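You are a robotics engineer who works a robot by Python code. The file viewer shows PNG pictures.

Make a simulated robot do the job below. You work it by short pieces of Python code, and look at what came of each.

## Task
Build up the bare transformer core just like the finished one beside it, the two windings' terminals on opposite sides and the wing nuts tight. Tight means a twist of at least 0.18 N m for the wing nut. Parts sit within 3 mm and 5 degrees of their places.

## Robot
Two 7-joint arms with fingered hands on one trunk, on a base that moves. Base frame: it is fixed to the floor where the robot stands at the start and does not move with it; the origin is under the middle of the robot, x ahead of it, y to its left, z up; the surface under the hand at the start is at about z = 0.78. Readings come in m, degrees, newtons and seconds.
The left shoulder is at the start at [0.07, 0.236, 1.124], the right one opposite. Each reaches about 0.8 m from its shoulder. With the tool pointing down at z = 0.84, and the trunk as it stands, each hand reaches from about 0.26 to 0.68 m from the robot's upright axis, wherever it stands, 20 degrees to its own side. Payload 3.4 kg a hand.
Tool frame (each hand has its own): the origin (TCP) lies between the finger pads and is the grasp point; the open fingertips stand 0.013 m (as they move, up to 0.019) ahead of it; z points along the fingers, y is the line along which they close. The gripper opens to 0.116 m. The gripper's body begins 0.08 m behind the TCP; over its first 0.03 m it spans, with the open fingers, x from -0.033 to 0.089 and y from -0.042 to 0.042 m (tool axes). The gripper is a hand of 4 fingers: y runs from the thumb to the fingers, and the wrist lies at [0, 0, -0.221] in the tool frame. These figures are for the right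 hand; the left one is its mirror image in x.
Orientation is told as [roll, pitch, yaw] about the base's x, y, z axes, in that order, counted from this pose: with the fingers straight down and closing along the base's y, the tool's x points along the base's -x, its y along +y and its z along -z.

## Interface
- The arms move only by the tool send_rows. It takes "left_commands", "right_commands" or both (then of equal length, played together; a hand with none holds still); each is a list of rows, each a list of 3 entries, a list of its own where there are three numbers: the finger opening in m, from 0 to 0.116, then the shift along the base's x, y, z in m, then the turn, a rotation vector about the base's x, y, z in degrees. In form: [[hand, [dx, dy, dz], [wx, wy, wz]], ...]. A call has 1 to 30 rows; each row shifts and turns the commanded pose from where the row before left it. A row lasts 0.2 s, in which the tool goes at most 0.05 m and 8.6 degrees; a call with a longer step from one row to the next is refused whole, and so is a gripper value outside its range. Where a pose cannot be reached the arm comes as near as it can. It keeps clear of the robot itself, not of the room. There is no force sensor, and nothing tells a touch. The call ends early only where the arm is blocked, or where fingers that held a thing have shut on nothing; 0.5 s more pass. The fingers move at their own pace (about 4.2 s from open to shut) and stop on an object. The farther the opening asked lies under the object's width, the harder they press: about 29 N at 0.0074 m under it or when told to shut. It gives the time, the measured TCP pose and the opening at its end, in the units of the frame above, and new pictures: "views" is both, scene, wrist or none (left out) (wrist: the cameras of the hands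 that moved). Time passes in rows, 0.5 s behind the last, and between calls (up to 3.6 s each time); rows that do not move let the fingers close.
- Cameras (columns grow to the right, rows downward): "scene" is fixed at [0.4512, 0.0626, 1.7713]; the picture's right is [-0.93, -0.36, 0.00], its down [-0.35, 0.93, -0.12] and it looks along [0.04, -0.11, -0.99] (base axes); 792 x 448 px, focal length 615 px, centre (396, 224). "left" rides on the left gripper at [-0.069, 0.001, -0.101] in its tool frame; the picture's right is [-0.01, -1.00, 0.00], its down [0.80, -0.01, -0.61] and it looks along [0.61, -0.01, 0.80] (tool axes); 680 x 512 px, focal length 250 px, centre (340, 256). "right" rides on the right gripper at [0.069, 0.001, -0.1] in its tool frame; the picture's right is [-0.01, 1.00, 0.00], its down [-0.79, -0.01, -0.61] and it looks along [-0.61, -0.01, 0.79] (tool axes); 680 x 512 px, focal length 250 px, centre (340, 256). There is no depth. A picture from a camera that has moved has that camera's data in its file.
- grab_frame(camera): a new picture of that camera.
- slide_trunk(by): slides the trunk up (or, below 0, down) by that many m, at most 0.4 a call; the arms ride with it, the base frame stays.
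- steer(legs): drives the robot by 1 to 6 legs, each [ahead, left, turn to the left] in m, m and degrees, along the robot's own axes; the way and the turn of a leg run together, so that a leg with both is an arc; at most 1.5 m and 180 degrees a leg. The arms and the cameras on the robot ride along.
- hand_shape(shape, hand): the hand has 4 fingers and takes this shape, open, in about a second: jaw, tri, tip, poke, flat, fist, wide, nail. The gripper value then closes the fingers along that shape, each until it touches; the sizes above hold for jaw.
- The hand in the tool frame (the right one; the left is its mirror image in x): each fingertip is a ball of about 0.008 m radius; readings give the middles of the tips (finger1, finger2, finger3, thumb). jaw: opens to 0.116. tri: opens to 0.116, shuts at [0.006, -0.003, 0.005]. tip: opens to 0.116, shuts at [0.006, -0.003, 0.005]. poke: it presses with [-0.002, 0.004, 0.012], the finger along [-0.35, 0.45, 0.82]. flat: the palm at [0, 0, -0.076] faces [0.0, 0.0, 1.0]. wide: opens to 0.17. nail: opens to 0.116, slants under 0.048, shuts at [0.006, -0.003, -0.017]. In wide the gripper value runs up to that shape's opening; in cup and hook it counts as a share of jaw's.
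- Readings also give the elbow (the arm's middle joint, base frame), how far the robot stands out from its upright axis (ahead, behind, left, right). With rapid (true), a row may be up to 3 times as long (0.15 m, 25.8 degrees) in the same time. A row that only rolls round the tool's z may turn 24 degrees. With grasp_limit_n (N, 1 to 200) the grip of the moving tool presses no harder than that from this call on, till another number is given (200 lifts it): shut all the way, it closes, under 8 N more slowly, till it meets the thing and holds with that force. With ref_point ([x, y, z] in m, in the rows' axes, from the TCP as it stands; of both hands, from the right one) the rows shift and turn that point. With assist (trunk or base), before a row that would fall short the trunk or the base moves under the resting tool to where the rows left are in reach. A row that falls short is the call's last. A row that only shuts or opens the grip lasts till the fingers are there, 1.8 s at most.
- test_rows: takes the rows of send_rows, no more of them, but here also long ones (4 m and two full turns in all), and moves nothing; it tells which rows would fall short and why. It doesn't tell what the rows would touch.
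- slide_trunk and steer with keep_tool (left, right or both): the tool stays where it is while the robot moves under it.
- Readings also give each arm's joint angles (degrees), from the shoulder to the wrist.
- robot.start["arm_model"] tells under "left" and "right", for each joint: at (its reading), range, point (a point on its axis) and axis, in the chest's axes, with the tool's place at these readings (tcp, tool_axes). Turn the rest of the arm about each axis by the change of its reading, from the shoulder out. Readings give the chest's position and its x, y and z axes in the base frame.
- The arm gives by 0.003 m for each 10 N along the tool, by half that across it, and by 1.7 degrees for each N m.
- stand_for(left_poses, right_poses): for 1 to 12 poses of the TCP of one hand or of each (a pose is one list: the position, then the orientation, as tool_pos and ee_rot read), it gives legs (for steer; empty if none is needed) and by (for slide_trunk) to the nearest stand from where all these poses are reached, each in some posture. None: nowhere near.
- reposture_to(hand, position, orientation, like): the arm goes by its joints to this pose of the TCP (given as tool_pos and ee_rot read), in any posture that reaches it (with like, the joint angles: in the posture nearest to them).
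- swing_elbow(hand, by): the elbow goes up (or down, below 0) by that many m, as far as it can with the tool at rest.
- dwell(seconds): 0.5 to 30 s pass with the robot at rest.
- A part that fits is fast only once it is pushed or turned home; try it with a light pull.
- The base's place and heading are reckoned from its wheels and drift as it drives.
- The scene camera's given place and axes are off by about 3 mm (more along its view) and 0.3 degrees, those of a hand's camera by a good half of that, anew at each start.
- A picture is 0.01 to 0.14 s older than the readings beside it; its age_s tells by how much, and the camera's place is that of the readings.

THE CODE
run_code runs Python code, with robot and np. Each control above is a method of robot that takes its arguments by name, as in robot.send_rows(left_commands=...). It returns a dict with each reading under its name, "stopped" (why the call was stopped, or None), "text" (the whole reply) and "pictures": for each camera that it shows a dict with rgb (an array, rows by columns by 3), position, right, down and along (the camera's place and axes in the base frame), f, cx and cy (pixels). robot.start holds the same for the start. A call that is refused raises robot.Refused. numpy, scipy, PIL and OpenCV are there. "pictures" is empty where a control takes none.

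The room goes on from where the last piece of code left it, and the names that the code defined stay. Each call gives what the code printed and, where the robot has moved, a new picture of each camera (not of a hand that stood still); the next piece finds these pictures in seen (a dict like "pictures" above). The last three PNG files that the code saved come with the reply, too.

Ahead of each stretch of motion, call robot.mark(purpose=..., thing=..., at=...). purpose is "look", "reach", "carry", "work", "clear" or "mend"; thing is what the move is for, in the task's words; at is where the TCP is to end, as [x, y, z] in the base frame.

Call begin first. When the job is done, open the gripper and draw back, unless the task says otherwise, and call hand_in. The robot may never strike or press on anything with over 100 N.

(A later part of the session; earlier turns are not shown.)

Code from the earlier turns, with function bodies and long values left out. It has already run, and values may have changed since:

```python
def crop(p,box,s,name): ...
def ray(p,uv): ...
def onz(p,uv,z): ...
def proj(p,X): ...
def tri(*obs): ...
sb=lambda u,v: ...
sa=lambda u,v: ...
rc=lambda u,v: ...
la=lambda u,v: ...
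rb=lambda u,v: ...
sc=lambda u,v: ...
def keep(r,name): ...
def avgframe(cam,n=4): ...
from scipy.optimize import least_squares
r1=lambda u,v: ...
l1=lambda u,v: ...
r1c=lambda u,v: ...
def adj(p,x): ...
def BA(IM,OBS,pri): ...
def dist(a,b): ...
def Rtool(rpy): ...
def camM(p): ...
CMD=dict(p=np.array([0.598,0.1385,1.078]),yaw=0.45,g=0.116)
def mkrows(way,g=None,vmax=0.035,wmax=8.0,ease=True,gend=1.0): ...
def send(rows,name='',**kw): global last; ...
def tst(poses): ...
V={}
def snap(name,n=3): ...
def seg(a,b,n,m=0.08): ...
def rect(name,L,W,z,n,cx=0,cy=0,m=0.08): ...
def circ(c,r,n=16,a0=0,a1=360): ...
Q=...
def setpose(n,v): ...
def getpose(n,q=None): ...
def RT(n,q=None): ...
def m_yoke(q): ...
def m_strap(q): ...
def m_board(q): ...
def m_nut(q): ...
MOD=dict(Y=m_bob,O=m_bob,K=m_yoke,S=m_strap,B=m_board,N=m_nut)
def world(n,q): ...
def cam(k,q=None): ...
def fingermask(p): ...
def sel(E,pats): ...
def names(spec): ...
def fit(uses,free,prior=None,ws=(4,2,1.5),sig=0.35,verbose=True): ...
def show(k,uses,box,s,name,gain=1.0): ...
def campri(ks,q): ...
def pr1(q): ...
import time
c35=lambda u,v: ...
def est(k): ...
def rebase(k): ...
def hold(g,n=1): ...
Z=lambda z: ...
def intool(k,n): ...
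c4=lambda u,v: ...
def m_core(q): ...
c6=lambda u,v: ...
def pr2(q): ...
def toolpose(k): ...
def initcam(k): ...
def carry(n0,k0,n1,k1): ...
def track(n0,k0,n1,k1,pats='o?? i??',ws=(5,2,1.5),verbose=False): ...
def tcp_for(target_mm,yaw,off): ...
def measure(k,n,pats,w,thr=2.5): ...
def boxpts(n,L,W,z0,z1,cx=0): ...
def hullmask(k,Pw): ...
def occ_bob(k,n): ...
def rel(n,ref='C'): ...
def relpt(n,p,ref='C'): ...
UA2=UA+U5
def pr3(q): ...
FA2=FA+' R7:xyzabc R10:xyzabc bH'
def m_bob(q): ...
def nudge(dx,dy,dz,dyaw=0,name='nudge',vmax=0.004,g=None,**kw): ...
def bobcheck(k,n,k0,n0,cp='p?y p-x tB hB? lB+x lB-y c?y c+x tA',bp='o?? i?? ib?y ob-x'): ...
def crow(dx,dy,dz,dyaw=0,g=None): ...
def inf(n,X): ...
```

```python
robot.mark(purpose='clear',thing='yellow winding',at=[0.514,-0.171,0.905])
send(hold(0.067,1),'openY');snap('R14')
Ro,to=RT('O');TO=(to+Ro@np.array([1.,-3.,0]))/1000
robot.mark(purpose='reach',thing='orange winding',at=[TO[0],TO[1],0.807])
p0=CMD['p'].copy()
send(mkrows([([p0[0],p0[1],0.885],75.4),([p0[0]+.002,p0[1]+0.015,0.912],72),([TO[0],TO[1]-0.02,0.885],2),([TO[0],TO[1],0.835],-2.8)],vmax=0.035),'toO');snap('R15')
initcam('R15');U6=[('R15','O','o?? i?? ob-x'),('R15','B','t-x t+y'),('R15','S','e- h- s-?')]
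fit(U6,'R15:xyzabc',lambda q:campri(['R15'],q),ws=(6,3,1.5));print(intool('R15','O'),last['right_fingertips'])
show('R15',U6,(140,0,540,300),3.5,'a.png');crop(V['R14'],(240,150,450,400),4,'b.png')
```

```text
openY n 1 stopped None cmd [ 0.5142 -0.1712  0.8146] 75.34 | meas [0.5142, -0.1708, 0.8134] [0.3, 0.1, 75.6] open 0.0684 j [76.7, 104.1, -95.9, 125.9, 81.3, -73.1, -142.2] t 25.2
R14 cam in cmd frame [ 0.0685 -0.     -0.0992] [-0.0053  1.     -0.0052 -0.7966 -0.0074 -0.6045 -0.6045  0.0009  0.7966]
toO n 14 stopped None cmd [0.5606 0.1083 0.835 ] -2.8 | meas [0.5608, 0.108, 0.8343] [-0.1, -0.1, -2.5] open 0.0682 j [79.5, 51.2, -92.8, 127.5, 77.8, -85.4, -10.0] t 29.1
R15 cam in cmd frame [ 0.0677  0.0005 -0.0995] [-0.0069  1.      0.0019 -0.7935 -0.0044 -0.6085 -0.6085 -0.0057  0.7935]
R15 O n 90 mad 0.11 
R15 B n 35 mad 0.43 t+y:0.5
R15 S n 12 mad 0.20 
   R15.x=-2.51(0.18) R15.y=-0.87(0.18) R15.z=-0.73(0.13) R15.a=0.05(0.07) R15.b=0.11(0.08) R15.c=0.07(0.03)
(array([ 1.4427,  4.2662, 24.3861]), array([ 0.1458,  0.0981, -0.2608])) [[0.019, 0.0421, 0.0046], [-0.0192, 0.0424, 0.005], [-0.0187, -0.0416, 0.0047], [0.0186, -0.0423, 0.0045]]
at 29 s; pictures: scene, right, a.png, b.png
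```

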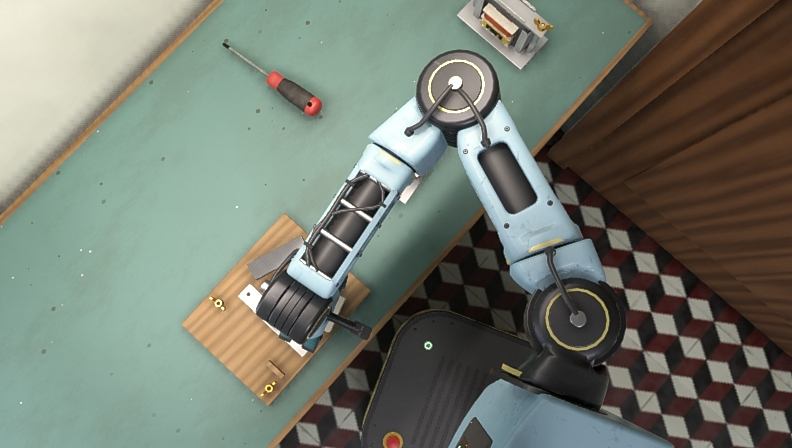

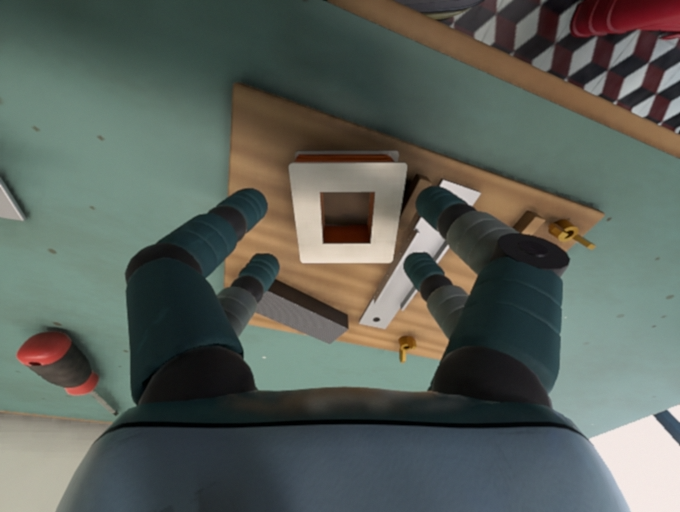

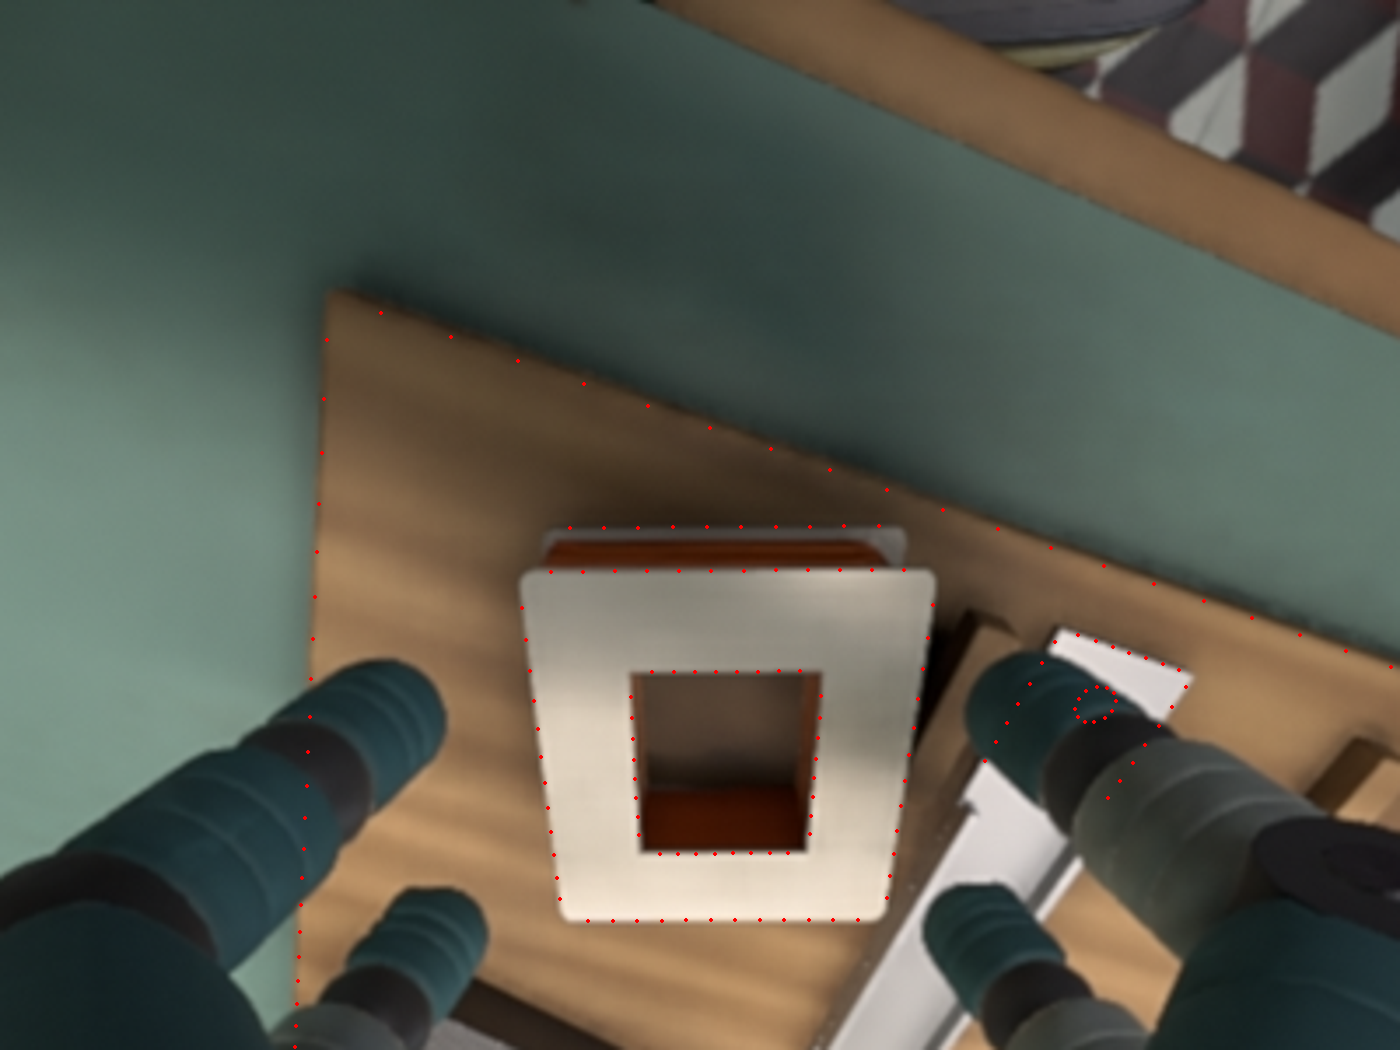

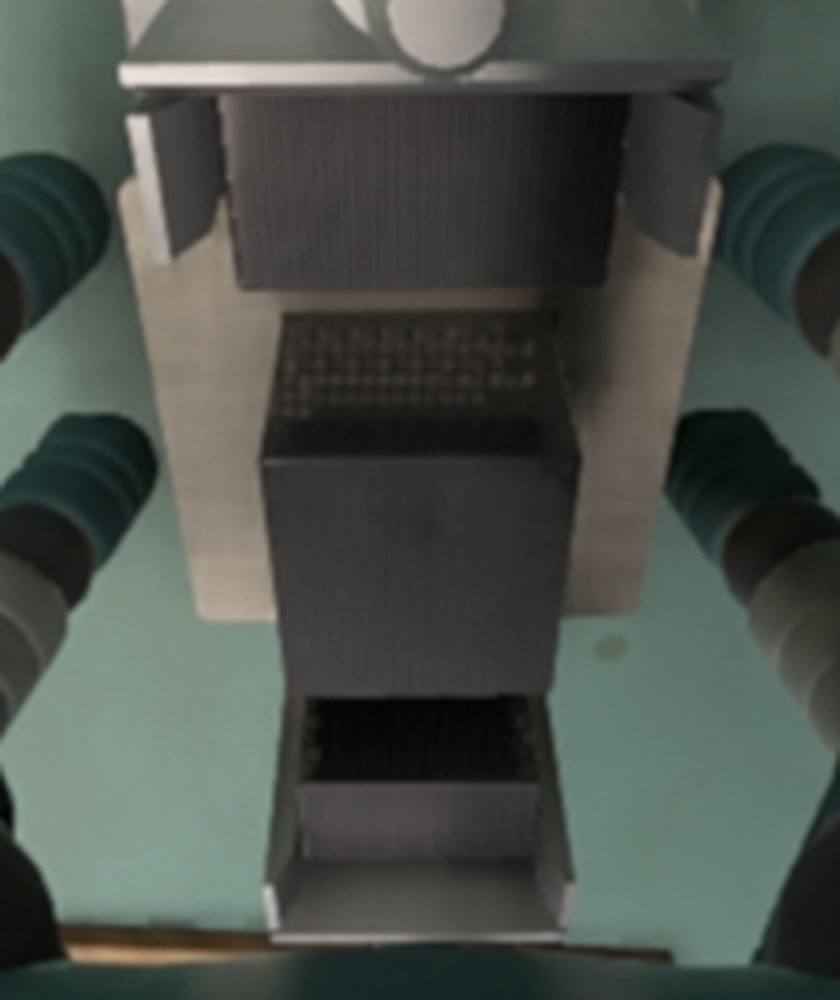

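```python
send(mkrows([(CMD['p']+[0,0,-0.0274],-3.0)],vmax=0.012),'downO');snap('R16');track('O','R16','O16','R16') if initcam('R16') is None else 0
print(last['right_fingertips'])
send(hold(0.040,2),'gripO');snap('R17');track('O16','R16','O17','R17');print(last['right_fingertips'])
robot.mark(purpose='carry',thing='orange winding',at=[0.5116,-0.1707,0.844])
send(mkrows([(CMD['p']+[0,0,0.02],-3.0)],vmax=0.01),'liftO');snap('R18',1);track('O17','R17','O18','R18');snap('R18b',2);track('O17','R17','O18b','R18b')
crop(V['R18b'],(190,120,490,345),4,'b.png')
```

```text
downO n 4 stopped None cmd [0.5606 0.1083 0.8076] -3.0 | meas [0.5605, 0.1097, 0.8105] [0.5, 0.1, -3.0] open 0.0676 j [76.6, 50.8, -94.5, 125.9, 74.3, -82.5, -10.2] t 30.4
R16 cam in cmd frame [ 0.068   0.0014 -0.1028] [-0.0089  0.9999 -0.0072 -0.796  -0.0114 -0.6051 -0.6052  0.0004  0.7961]
O16 in tool [0.6606 3.0835 0.2047] [-0.1598 -0.1879 -0.2644]
[[0.0193, 0.041, 0.0034], [-0.0192, 0.0424, 0.005], [-0.0187, -0.0416, 0.0047], [0.0186, -0.0423, 0.0045]]
gripO n 2 stopped None cmd [0.5606 0.1083 0.8076] -3.0 | meas [0.5605, 0.1114, 0.8101] [0.5, 0.0, -3.1] open 0.0514 j [76.5, 50.7, -94.5, 125.9, 74.2, -82.4, -9.9] t 31.4
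R17 cam in cmd frame [ 0.0692  0.0035 -0.1032] [-0.012   0.9999 -0.0096 -0.7947 -0.0154 -0.6068 -0.6069  0.0004  0.7948]
O17 in tool [ 0.2326  3.1062 -0.2498] [-0.7649 -0.2656 -0.6481]
[[0.0183, 0.0363, 0.0042], [-0.0189, 0.036, 0.0051], [-0.0182, -0.0336, 0.0035], [0.0194, -0.032, 0.0029]]
liftO n 4 stopped None cmd [0.5606 0.1083 0.8276] -3.0 | meas [0.5616, 0.1092, 0.8267] [0.1, 0.0, -3.1] open 0.0509 j [78.2, 50.9, -92.8, 126.9, 76.8, -85.0, -9.7] t 32.8
R18 cam in cmd frame [ 0.0678  0.0018 -0.0997] [-0.0115  0.9999  0.0003 -0.7957 -0.009  -0.6057 -0.6056 -0.0072  0.7957]
O18 in tool [0.3346 2.6523 0.3686] [ 0.1916  0.8432 -1.2636]
R18b cam in cmd frame [ 0.0678  0.0018 -0.0997] [-0.0115  0.9999  0.0003 -0.7957 -0.009  -0.6057 -0.6056 -0.0072  0.7957]
O18b in tool [0.3179 2.6489 0.3888] [ 0.1497  0.8474 -1.2818]
at 33 s; pictures: scene, right, b.png
```

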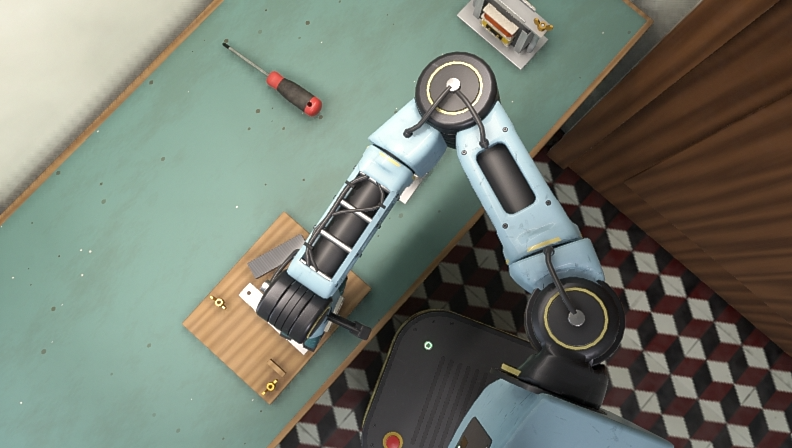

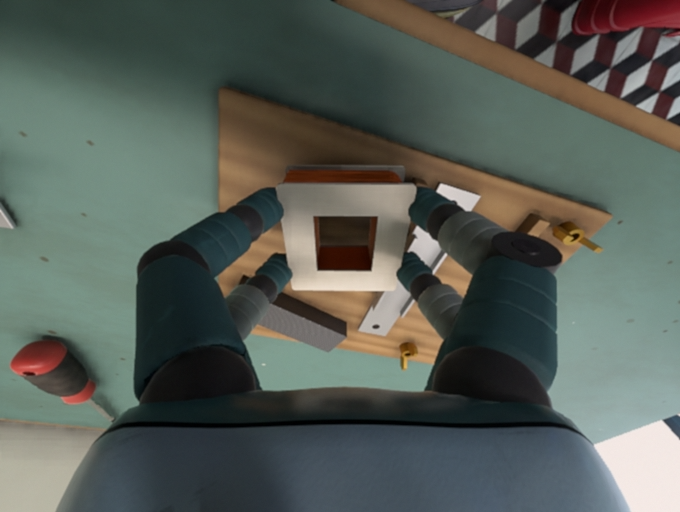

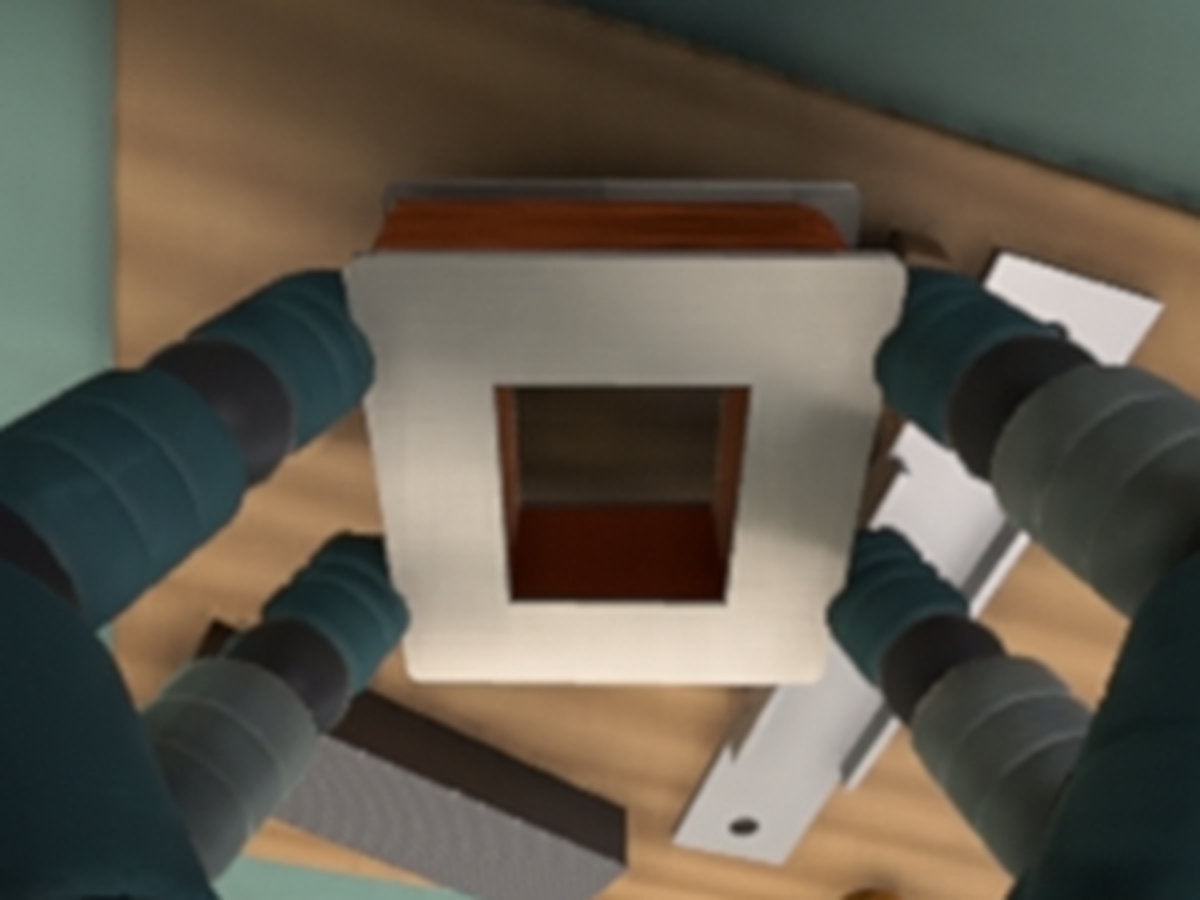

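```python
for i in range(3):
    snap('R18c',2);track('O17','R17','O18c','R18c')
print(robot.test_rows(right_commands=hold(0.04))['text'])
initcam('R18c');setpose('B2',getpose('B'));fit([('R18c','B2','t-x t+y t+x')],'B2:xyc',ws=(6,3,1.5))
print(inf('B2',np.array([560.6,99,785])))
```

```text
R18c cam in cmd frame [ 0.0678  0.0018 -0.0997] [-0.0115  0.9999  0.0003 -0.7957 -0.009  -0.6057 -0.6056 -0.0072  0.7957]
O18c in tool [0.319  2.6496 0.394 ] [ 0.2306  0.8373 -1.2369]
R18c cam in cmd frame [ 0.0678  0.0018 -0.0997] [-0.0115  0.9999  0.0003 -0.7957 -0.009  -0.6057 -0.6056 -0.0072  0.7957]
O18c in tool [0.3315 2.6498 0.369 ] [ 0.1967  0.8513 -1.2614]
R18c cam in cmd frame [ 0.0678  0.0018 -0.0997] [-0.0115  0.9999  0.0003 -0.7957 -0.009  -0.6057 -0.6056 -0.0072  0.7957]
O18c in tool [0.3157 2.6509 0.3999] [ 0.2264  0.8261 -1.2358]
every row is in reach
right fingertips at the last pose, as now bent (base frame): [[0.544, 0.145, 0.823], [0.582, 0.143, 0.822], [0.578, 0.075, 0.823], [0.54, 0.078, 0.823]]
R18c B2 n 36 mad 0.12 t+x:-0.9
   B2.x=624.90(0.05) B2.y=136.50(0.08) B2.c=69.94(0.03)
[-57.2839  47.5334  -0.5769]
at 33 s; pictures: scene
```

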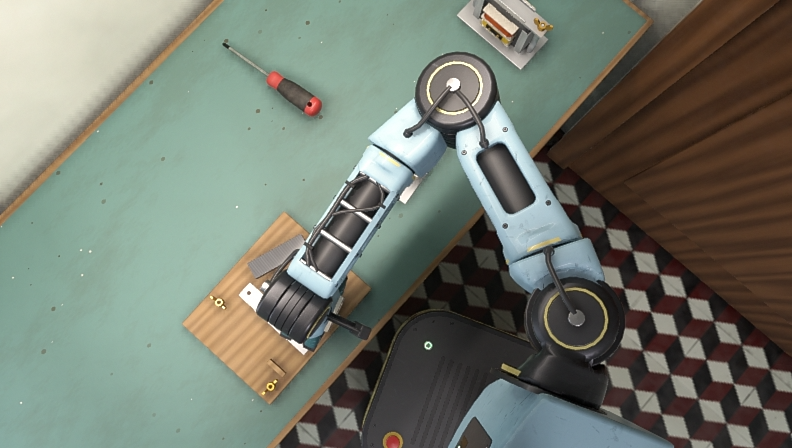

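```python
robot.mark(purpose='mend',thing='orange winding',at=[0.560,0.090,0.802])
p0=CMD['p'].copy()
send(mkrows([([0.560,0.092,0.820],-3.0),([0.560,0.091,0.8108],-3.0)],vmax=0.010),'setO')
send(hold(0.067,1),'openO')
send(mkrows([([0.560,0.092,0.802],-4.0)],vmax=0.005,ease=False),'deeperO');snap('R19');initcam('R19')
setpose('O19',[560.5,93.5,809.6,0,0,-4.2]);fit([('R19','O19','o?? i??')],'O19:xyzc',ws=(8,4,2,1.5));print(intool('R19','O19'))
send(hold(0.040,2),'gripO2');snap('R20');track('O19','R19','O20','R20');print(last['right_fingertips'])
crop(V['R20'],(190,120,490,345),4,'b.png')
```

```text
setO n 4 stopped None cmd [0.56   0.091  0.8108] -3.0 | meas [0.56, 0.0913, 0.8109] [0.1, 0.0, -3.1] open 0.0509 j [76.4, 54.4, -94.1, 127.2, 74.3, -82.8, -12.3] t 34.1
openO n 1 stopped None cmd [0.56   0.091  0.8108] -3.0 | meas [0.56, 0.091, 0.811] [0.1, -0.1, -3.1] open 0.068 j [76.4, 54.4, -94.1, 127.2, 74.3, -82.8, -12.4] t 35.2
deeperO n 2 stopped None cmd [0.56  0.092 0.802] -4.0 | meas [0.5601, 0.0918, 0.8031] [0.0, 0.2, -4.1] open 0.0677 j [75.3, 53.8, -94.7, 126.4, 73.1, -82.0, -11.4] t 36.1
R19 cam in cmd frame [ 0.0679  0.0007 -0.0999] [-0.0098  1.      0.0017 -0.7967 -0.0068 -0.6043 -0.6043 -0.0073  0.7967]
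R19 O19 n 80 mad 0.13 
   O19.x=560.18(0.06) O19.y=93.04(0.03) O19.z=809.34(0.08) O19.c=-4.21(0.09)
(array([ 0.4318,  1.7427, -7.9231]), array([ 0.0982, -0.1538, -0.2987]))
gripO2 n 2 stopped None cmd [0.56  0.092 0.802] -4.0 | meas [0.5597, 0.0922, 0.8029] [0.0, 0.1, -4.1] open 0.0519 j [75.3, 53.8, -94.7, 126.5, 72.9, -82.0, -11.3] t 37.3
R20 cam in cmd frame [ 0.0685  0.0008 -0.1001] [-0.01    0.9999 -0.0008 -0.7961 -0.0085 -0.6052 -0.6051 -0.0054  0.7961]
O20 in tool [-0.6201  1.8101 -8.392 ] [-0.2771  0.0914  0.3825]
[[0.0189, 0.0342, 0.0054], [-0.0188, 0.0343, 0.0051], [-0.0183, -0.0341, 0.005], [0.0187, -0.0328, 0.0042]]
at 37 s; pictures: scene, right, b.png
```

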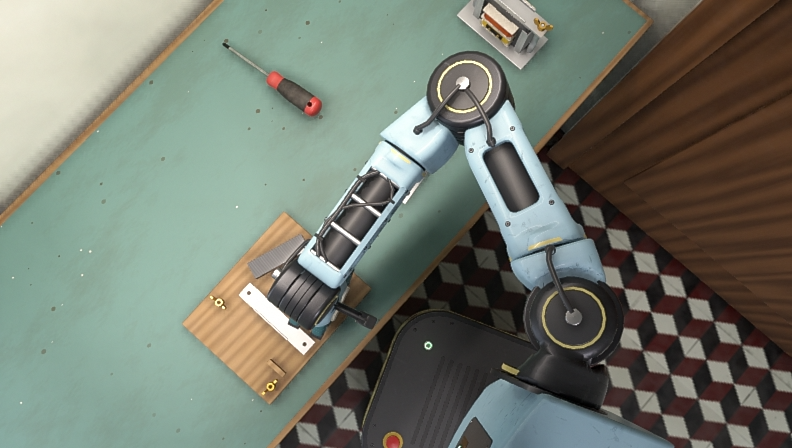

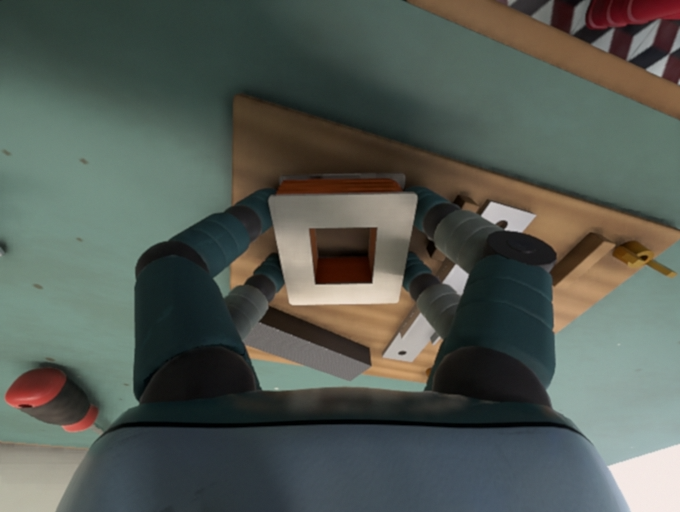

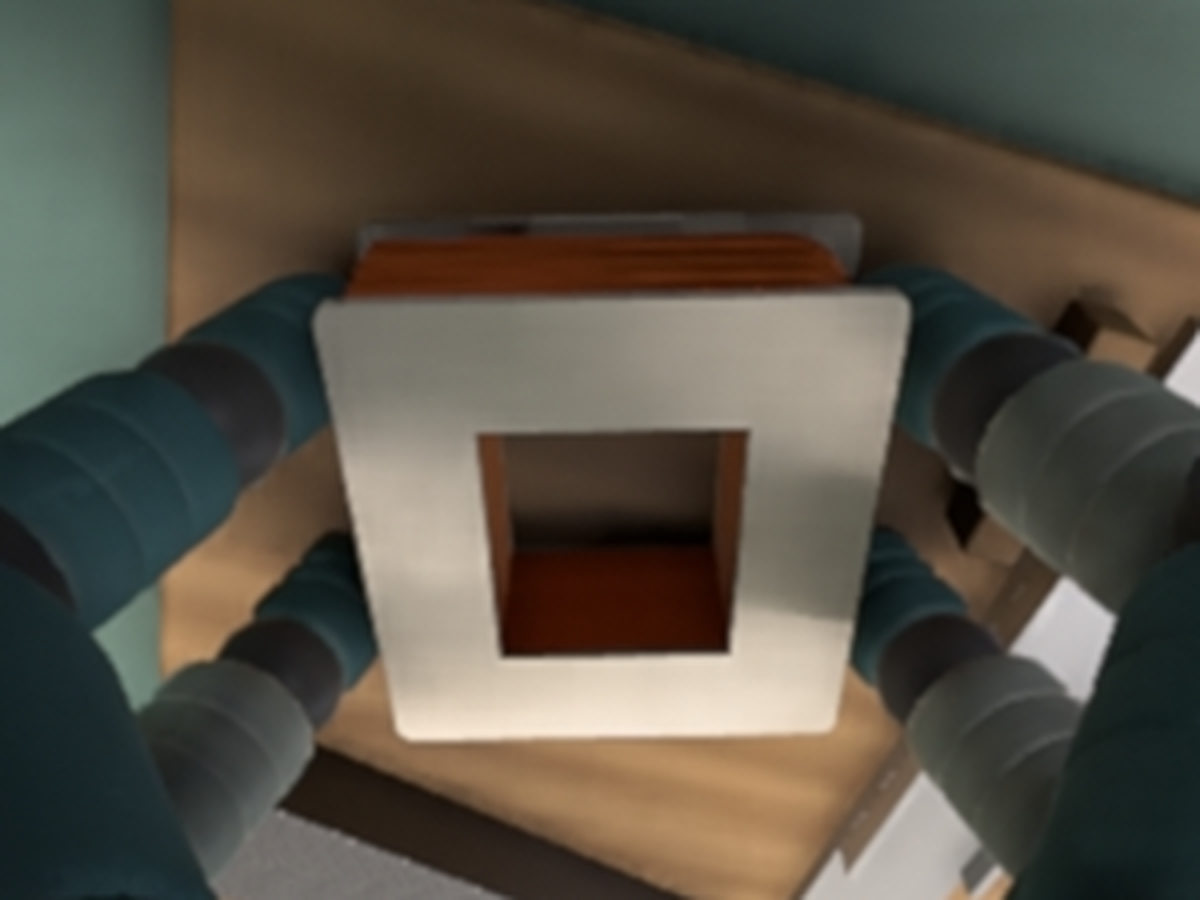

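```python
Cc=getpose('C');off,eo=intool('R20','O20');yaw=Cc[5]-180-eo[2]
T=tcp_for([Cc[0],Cc[1],Cc[2]+24+6],yaw,off);print(T,yaw)
robot.mark(purpose='carry',thing='orange winding',at=[T[0],T[1],0.838])
p0=CMD['p'].copy()
send(mkrows([([p0[0],p0[1]-0.002,0.84],-6),([0.540,-0.04,0.91],-70),([T[0],T[1],0.91],yaw),(T,yaw)],vmax=0.028),'carryO')
def bobcheck(k,n,k0,n0,cp,bp='o?? i?? ib?y ob-x',occ=True):
    snap(k);track(n0,k0,n,k,pats=bp)
    if occ: occ_bob(k,n)
    fit([(k,'C',cp)],k+':xyzabc',lambda q:campri([k],q),ws=(4,2,1.5))
    track(n0,k0,n,k,pats=bp);print('rel',rel(n),'bottom',relpt(n,[0,0,-Q['bH']]))
    show(k,[(k,'C',cp),(k,n,bp)],(250,60,440,345),4.5,'a.png',1.5)
CPA='p?y p+x tA hA? lA-x c?y c-x tB'
bobcheck('R21','O21','R20','O20',CPA)
```

```text
[ 0.5101 -0.1697  0.8688] -104.91850183111042
carryO n 16 stopped None cmd [ 0.5101 -0.1697  0.8688] -104.92 | meas [0.5125, -0.1693, 0.8697] [0.0, -0.1, -104.9] open 0.0519 j [81.7, 107.5, -89.6, 129.3, 86.9, -82.5, 37.4] t 41.7
R21 cam in cmd frame [ 0.0694  0.0034 -0.1007] [-0.0103  0.9999 -0.0032 -0.7938 -0.0101 -0.6081 -0.6081 -0.0037  0.7939]
O21 in tool [-0.0298  1.849  -8.9711] [-0.4563  0.4234  0.3226]
R21 C n 43 mad 0.33 c-y:0.5 p+x:-1.5
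   R21.x=0.38(0.15) R21.y=2.87(0.17) R21.z=2.16(0.26) R21.a=-0.27(0.10) R21.b=-0.01(0.08) R21.c=0.19(0.07)
O21 in tool [-0.0298  1.849  -8.9711] [-0.4563  0.4234  0.3226]
rel [   1.6984   -2.7996   34.1201   -0.2813   -0.0072 -179.8714] bottom [ 1.6951 -2.6818 10.1204]
at 42 s; pictures: scene, right, a.png
```

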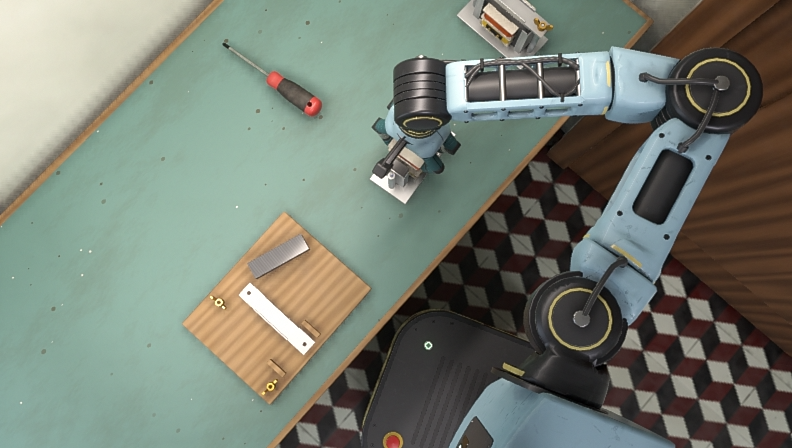

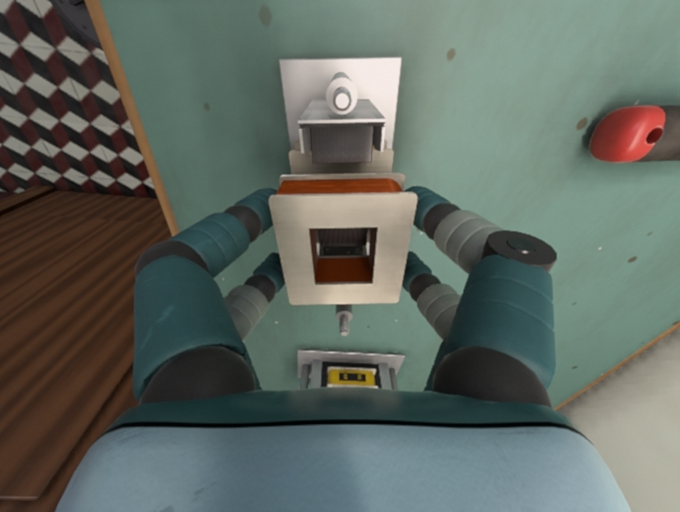

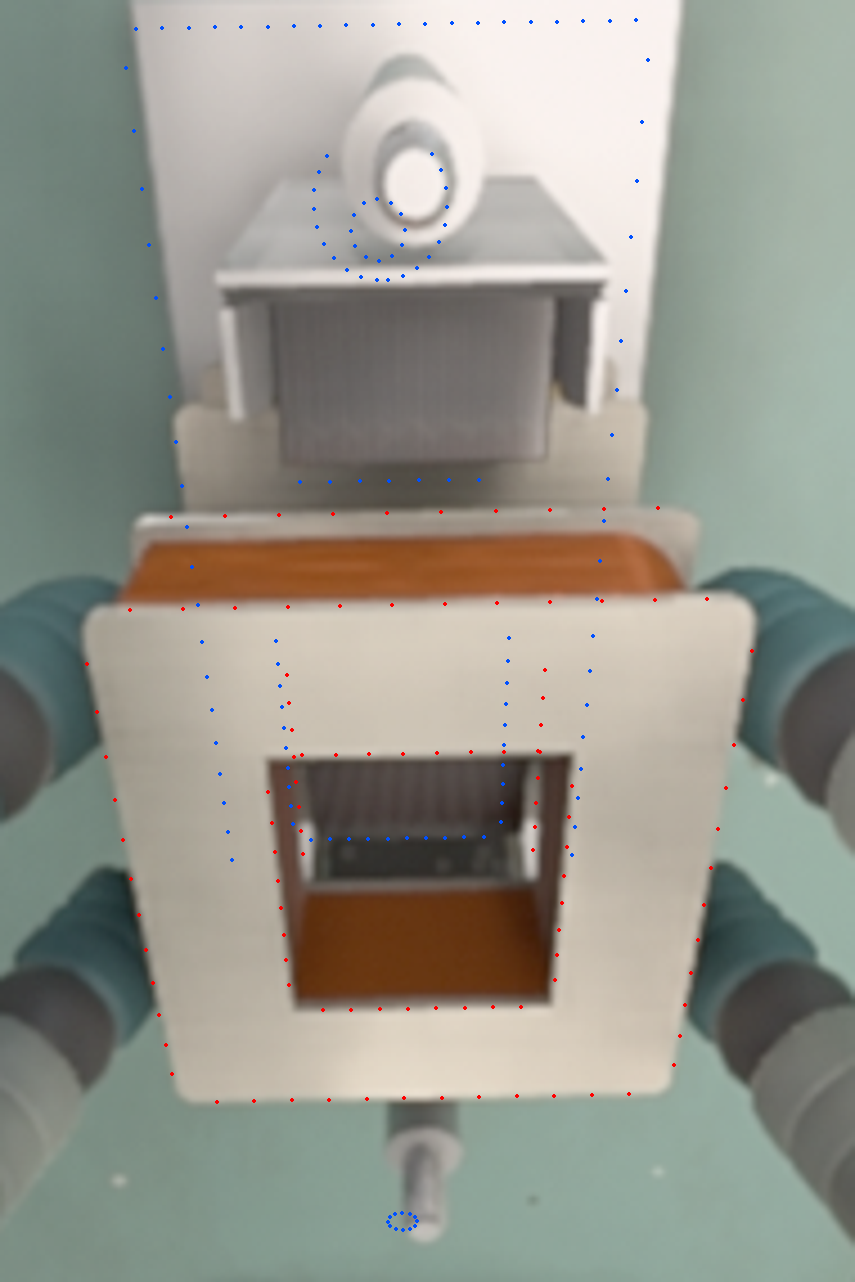

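```python
def seed(k,pairs):
    def f(x):
        q=dict(Q);q.update({k+'.'+c:v for c,v in zip('xyzabc',x)})
        return np.r_[np.concatenate([proj(cam(k,q),X_)-uv for X_,uv in pairs]),x[3:]/0.15]
    setpose(k,least_squares(f,np.zeros(6)).x);print('seed',getpose(k))
def cw_(p,n='C'): R,t=RT(n);return R@np.array(p,float)+t
seed('R21',[(cw_([60.1,0,29.5]),(250+414/4.5,60+185/4.5)),(cw_([71.5,35.6,-65.1]),(279,59.5)),(cw_([71.5,-35.6,-65.1]),(402,57.5)),(cw_([-60.1,0,29.5]),(250+425/4.5,60+1231/4.5))])
def m_core(q):
    E={**rect('c',q['cl'],q['cw'],0,10),**rect('p',q['pL'],q['pW'],q['pz'],20,m=.03)}
    ol=q['cl']/2
    for s,sn in((1,'A'),(-1,'B')):
        E.update(rect('l'+sn,ol,q['cw'],0,7,cx=s*(q['cL']-ol)/2,m=.15))
        E.update(rect('w'+sn,(q['cL']-2*q['cl'])/2,q['cw'],-q['cH'],6,cx=s*q['cL']/4,m=.15))
        E['t'+sn]=circ([s*q['sD']/2,0,q['tz']],q['tr'],12)
        E['h'+sn+'+']=circ([s*q['sD']/2,0,q['hz']],q['hr'],10,50,175);E['h'+sn+'-']=circ([s*q['sD']/2,0,q['hz']],q['hr'],10,185,310)
        E['j'+sn]=circ([s*q['sD']/2,0,q['hz']],q['hr'],20,-130,130)
    return E
MOD['C']=m_core
CPA='p?y p+x tA jA lA-x c?y c-x tB'
U7=[('R21','C',CPA)];fit(U7,'R21:xyzabc',lambda q:getpose('R21',q)[3:]/0.2,ws=(2,1.5))
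V['R13'].pop('occ',None)
U7+=[('R11','C','p?y p-x tB hB? lB+x lB-y c?y c+x tA'),('R13','C','p-x tB hB? c?? lB+x lB?y')]+U6
UA3=UA2+U7;RK=['R1','R2','R3','R4','R5','R6','R7','R10','R11','R13','R15','R21']
UA3=[(k,n,p.replace('ib+x ','')) for k,n,p in UA3]
def pr4(q): return np.r_[campri(RK,q),getpose('L1',q)/[2,2,2,.22,.22,.22],getpose('S0',q)/[5,5,5,.3,.3,.5],getpose('R0',q)/[4,4,2,.25,.25,.5],(getpose('S0',q)-getpose('S2',q))/.01]
t0=time.time();fit(UA3,FA2.replace(' bH',' bF')+' R11:xyzabc R13:xyzabc R15:xyzabc R21:xyzabc',pr4,ws=(1.5,1.5),verbose=False);print(time.time()-t0)
for s_ in 'm C Y6 O K S B N1 N2'.split(): print(s_,getpose(s_))
print(campri(RK,Q)[:-6].reshape(-1,6).round(1))
print({k:round(v,2) for k,v in Q.items() if '.' not in k})
fit(U7[:1],'R21:xyzabc',lambda q:campri(['R21'],q),ws=(1.5,));initcam('R20');setpose('O20',getpose('O19'));fit([('R20','O20','o?? i??')],'O20:xyzabc',ws=(10,5,2,1.5))
track('O20','R20','O21','R21',pats='o?? i?? ib?y ob-x',verbose=True);print('rel',rel('O21'),'bottom',relpt('O21',[0,0,-24]))
show('R21',U7+[('R21','O21','o?? i?? ib?y ob-x')],(250,50,440,345),4.5,'a.png',1.5)
```

```text
seed [-2.9325 -0.0239 -1.619  -0.0688  0.0297  0.0155]
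R21 C n 99 mad 0.11 lA-x:-0.6
   R21.x=-3.00(0.08) R21.y=0.22(0.07) R21.z=-1.66(0.08) R21.a=-0.12(0.03) R21.b=0.01(0.04) R21.c=0.07(0.04)
21.440174341201782
m [ 0.7611 -1.4037  0.5903 -0.0892  0.0557 -0.076 ]
C [ 513.0093 -170.21    847.2192    0.        0.       75.4922]
Y6 [537.0551 -32.0805 802.1517   0.       0.      78.3657]
O [561.0419 111.5691 809.7945   0.       0.      -2.8091]
K [651.2966  63.5802 801.9528   0.       0.      50.1858]
S [618.6682 155.8916 790.3305   0.       0.     -21.0588]
B [626.257  138.0619 785.5515   0.       0.      69.4989]
N1 [587.5016 255.3177 796.       0.       0.      66.    ]
N2 [711.7947 163.9991 795.7239   0.       0.     -18.    ]
[[-0.   1.4  0.6 -0.   0.8  0.2]
 [ 1.3  0.3 -0.1  0.7 -0.3  0.4]
 [ 0.4 -0.1 -1.3 -0.4  0.9 -1.1]
 [-0.9 -1.3  0.2  0.6 -0.4 -0.2]
 [-0.9 -1.   0.1 -0.2  0.2 -0.3]
 [ 1.6  0.8  1.6  0.1 -0.2  1.1]
 [-0.5 -0.4  0.2  0.1  0.8  0.7]
 [ 0.6 -0.6  0.6  0.  -0.1 -0.2]
 [-0.6  1.5  0.  -0.4 -0.7 -0.8]
 [ 0.4 -0.4  0.  -0.6 -0.2 -0.3]
 [-0.8  0.7 -0.2  0.5  0.1  0.8]
 [-1.  -0.9 -1.9 -0.9  0.8  0.1]]
{'bL': 62.36, 'bW': 58.32, 'bl': 32.89, 'bw': 28.97, 'bH': 24.0, 'kL': 95.86, 'kW': 27.83, 'kH': 15.47, 'sL': 140.25, 'sW': 26.14, 'sD': 120.11, 'sr': 3.44, 'dL': 238.43, 'dW': 188.44, 'nr': 3.14, 'nR': 5.72, 'cl': 31.81, 'cw': 27.84, 'cL': 96.21, 'cH': 49.54, 'pL': 142.88, 'pW': 71.2, 'pz': -65.09, 'tz': 29.42, 'tr': 2.0, 'hz': 16.36, 'hr': 5.52, 'gz': 8.0, 'gx': 50.0, 'gy': 16.0, 'bF': 21.47}
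R21 C n 99 mad 0.12 
   R21.x=-1.71(0.08) R21.y=0.61(0.07) R21.z=-1.67(0.08) R21.a=-0.09(0.03) R21.b=-0.00(0.04) R21.c=0.09(0.04)
R20 O20 n 73 mad 0.11 
   O20.x=561.58(0.08) O20.y=92.52(0.04) O20.z=810.08(0.11) O20.a=-0.22(0.24) O20.b=0.25(0.13) O20.c=-3.52(0.12)
R21 O21 n 88 mad 0.27 o-y:0.8 ib+y:0.5
   O21.x=512.63(0.04) O21.y=-171.44(0.07) O21.z=877.65(0.11) O21.a=-0.32(0.18) O21.b=0.43(0.12) O21.c=-104.49(0.12)
O21 in tool [-0.7252  0.9727 -9.211 ] [-0.4397  0.6873  0.3497]
rel [  -1.2889    0.0563   30.4265   -0.3234    0.4329 -179.9839] bottom [-1.1076  0.1918  6.4276]
at 42 s; pictures: a.png
```

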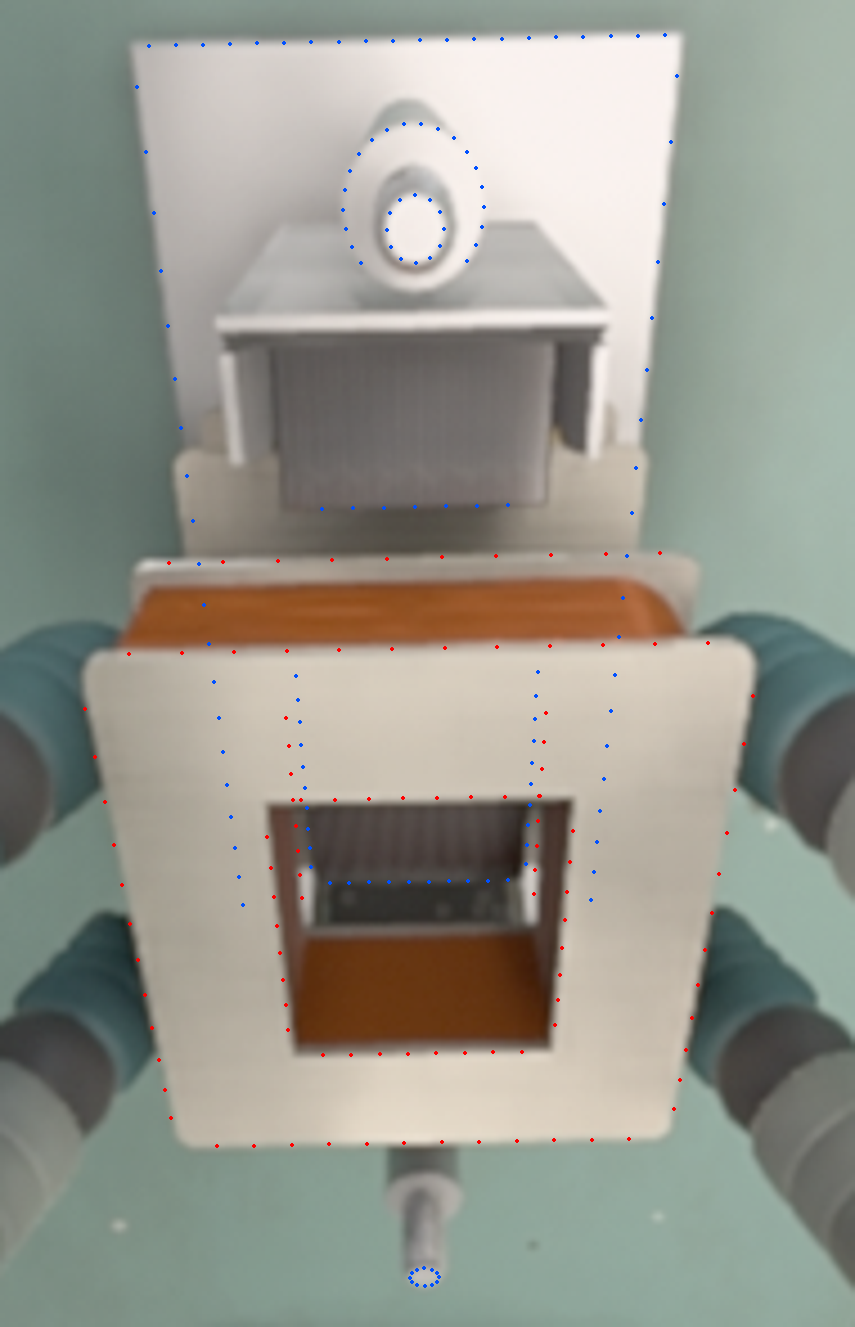

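```python
track('O20','R20','O21','R21',pats='o?? i??',verbose=True);print('rel',rel('O21'),'bottom',relpt('O21',[0,0,-24]))
send([crow(1.2,-0.15,-2.5),crow(0,0,-2)],'alignO')
bobcheck('R22','O22','R21','O21',CPA,bp='o?? i??')
```

```text
R21 O21 n 70 mad 0.20 
   O21.x=512.53(0.04) O21.y=-171.97(0.09) O21.z=876.97(0.13) O21.a=-0.29(0.26) O21.b=-0.12(0.15) O21.c=-104.42(0.14)
O21 in tool [-1.2544  1.0028 -8.5319] [-0.4012  0.1333  0.423 ]
rel [  -1.8213    0.0279   29.7499   -0.2852   -0.1212 -179.9116] bottom [-1.8722  0.1473  5.7502]
alignO n 2 stopped None cmd [ 0.5105 -0.1685  0.8643] -104.92 | meas [0.5116, -0.1674, 0.8638] [0.0, -0.2, -104.9] open 0.0519 j [81.2, 107.5, -90.1, 129.5, 86.3, -81.6, 37.7] t 42.5
R22 cam in cmd frame [ 0.0697  0.001  -0.0995] [-0.0087  1.     -0.0014 -0.7934 -0.0077 -0.6087 -0.6087 -0.0042  0.7934]
O22 in tool [-1.3753  1.0029 -8.477 ] [-0.3716  0.0793  0.4844]
R22 C n 100 mad 0.10 
   R22.x=-0.53(0.07) R22.y=0.45(0.06) R22.z=-0.44(0.08) R22.a=-0.09(0.03) R22.b=-0.10(0.04) R22.c=0.02(0.04)
O22 in tool [-1.3753  1.0029 -8.477 ] [-0.3716  0.0793  0.4844]
rel [  -0.2544    1.1094   25.2481   -0.2624   -0.1951 -179.8337] bottom [-0.3364  1.2191  1.2485]
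at 43 s; pictures: scene, right, a.png
```

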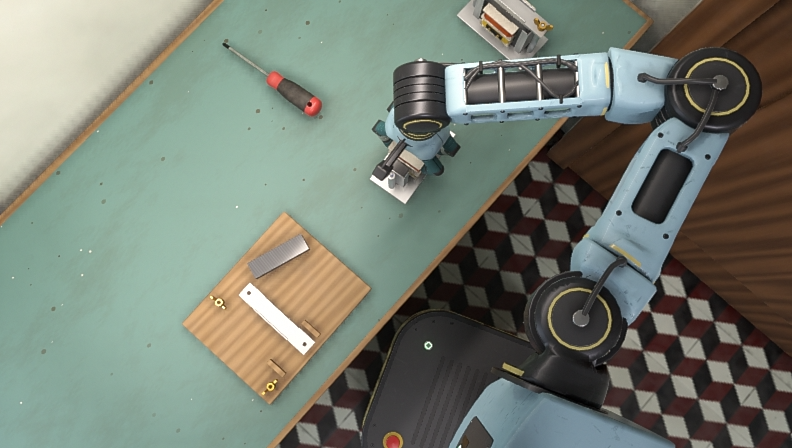

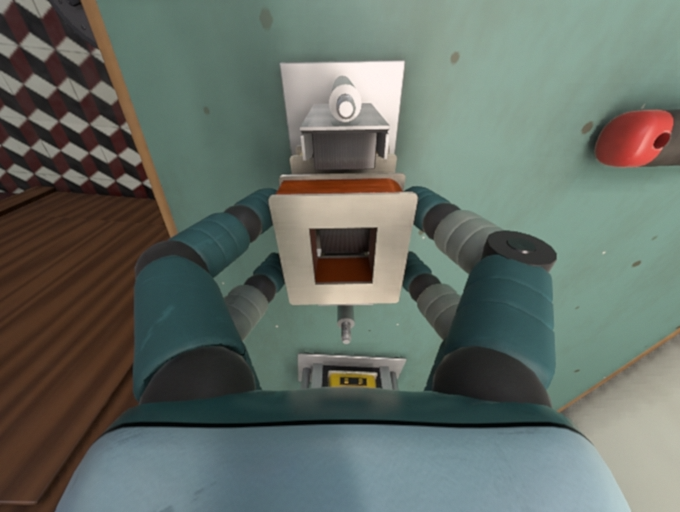

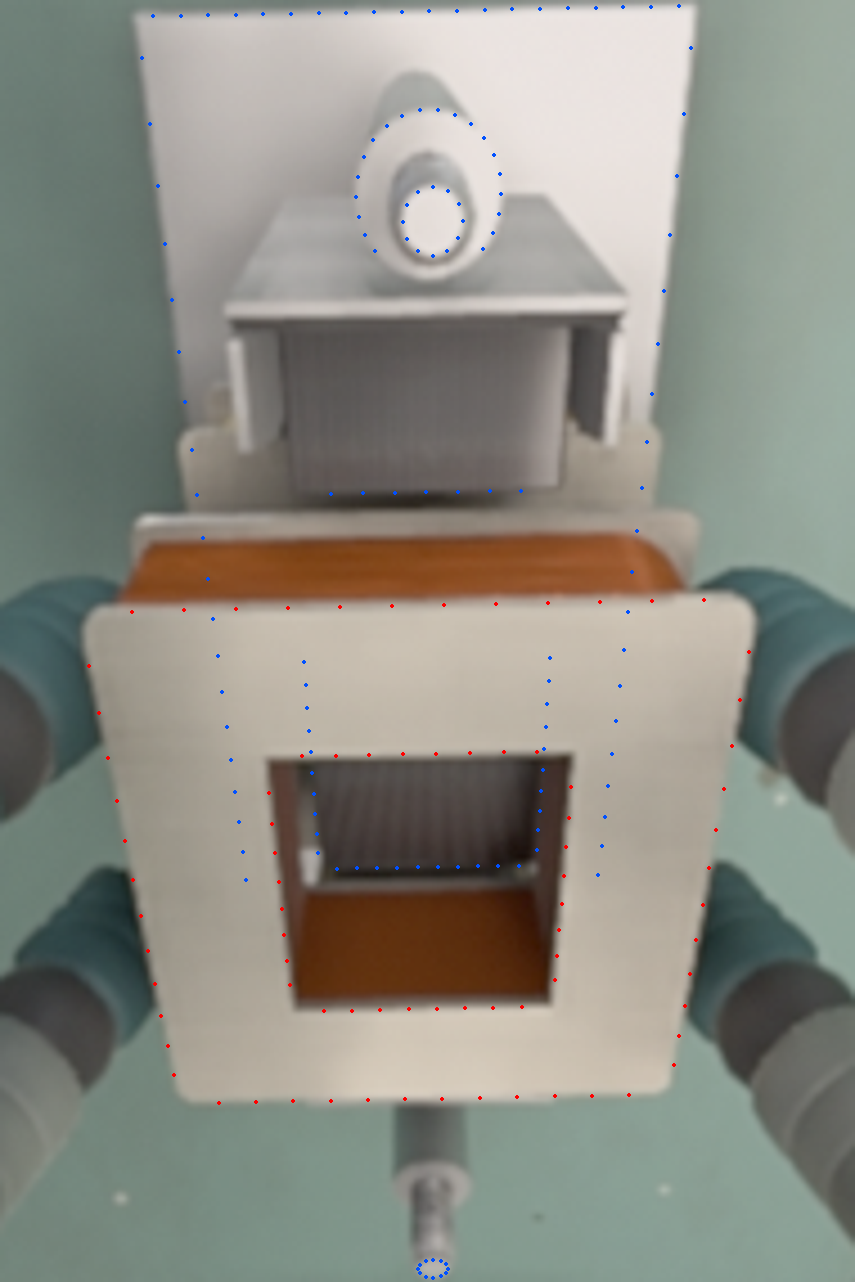

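```python
send([crow(0.0,-1.1,0,-0.1)],'alignO2')
bobcheck('R23','O23','R22','O22',CPA,bp='o?? i??')
b=relpt('O23',[0,0,-24])
if abs(b[0]+0.3)<0.7 and abs(b[1])<0.7:
    send([crow(-0.5*(b[0]+0.3),-0.5*b[1],-1.5),crow(0,0,-2),crow(0,0,-2)],'enterO')
    bobcheck('R24','O24','R23','O23','p?y p+x tA jA tB',bp='o?? i??')
```

```text
alignO2 n 1 stopped None cmd [ 0.5116 -0.1688  0.8643] -105.02 | meas [0.5126, -0.1693, 0.8645] [0.0, -0.1, -104.9] open 0.0519 j [81.2, 107.3, -90.0, 129.3, 86.4, -81.7, 37.6] t 43.1
R23 cam in cmd frame [ 0.0694  0.0004 -0.1004] [-0.0067  1.     -0.0039 -0.7947 -0.0077 -0.6069 -0.6069 -0.001   0.7948]
O23 in tool [-1.2055  0.9624 -8.5053] [-0.2901 -0.0748  0.3734]
R23 C n 99 mad 0.10 
   R23.x=-0.54(0.08) R23.y=0.49(0.06) R23.z=-1.00(0.08) R23.a=-0.15(0.03) R23.b=0.04(0.04) R23.c=0.02(0.04)
O23 in tool [-1.2055  0.9624 -8.5053] [-0.2901 -0.0748  0.3734]
rel [  -0.3626    0.5144   25.5922   -0.1598   -0.3253 -179.9353] bottom [-0.499   0.5812  1.5927]
enterO n 3 stopped None cmd [ 0.5119 -0.1688  0.8588] -105.02 | meas [0.5122, -0.1683, 0.8584] [0.0, -0.1, -104.9] open 0.0519 j [80.5, 107.0, -90.7, 129.0, 85.7, -80.5, 37.8] t 44.1
R24 cam in cmd frame [ 0.0698  0.0009 -0.1001] [-0.0084  1.     -0.0032 -0.7937 -0.0086 -0.6082 -0.6082 -0.0025  0.7938]
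O24 in tool [-1.1953  0.9604 -8.5113] [-0.3034  0.0659  0.3648]
R24 C n 78 mad 0.09 
   R24.x=-0.80(0.07) R24.y=0.20(0.06) R24.z=-1.04(0.09) R24.a=-0.05(0.03) R24.b=-0.01(0.04) R24.c=0.08(0.04)
O24 in tool [-1.1953  0.9604 -8.5113] [-0.3034  0.0659  0.3648]
rel [  -0.1402   -0.0394   19.7192   -0.1868   -0.1572 -179.9781] bottom [-0.206   0.0388 -4.2806]
at 44 s; pictures: scene, right, a.png
```

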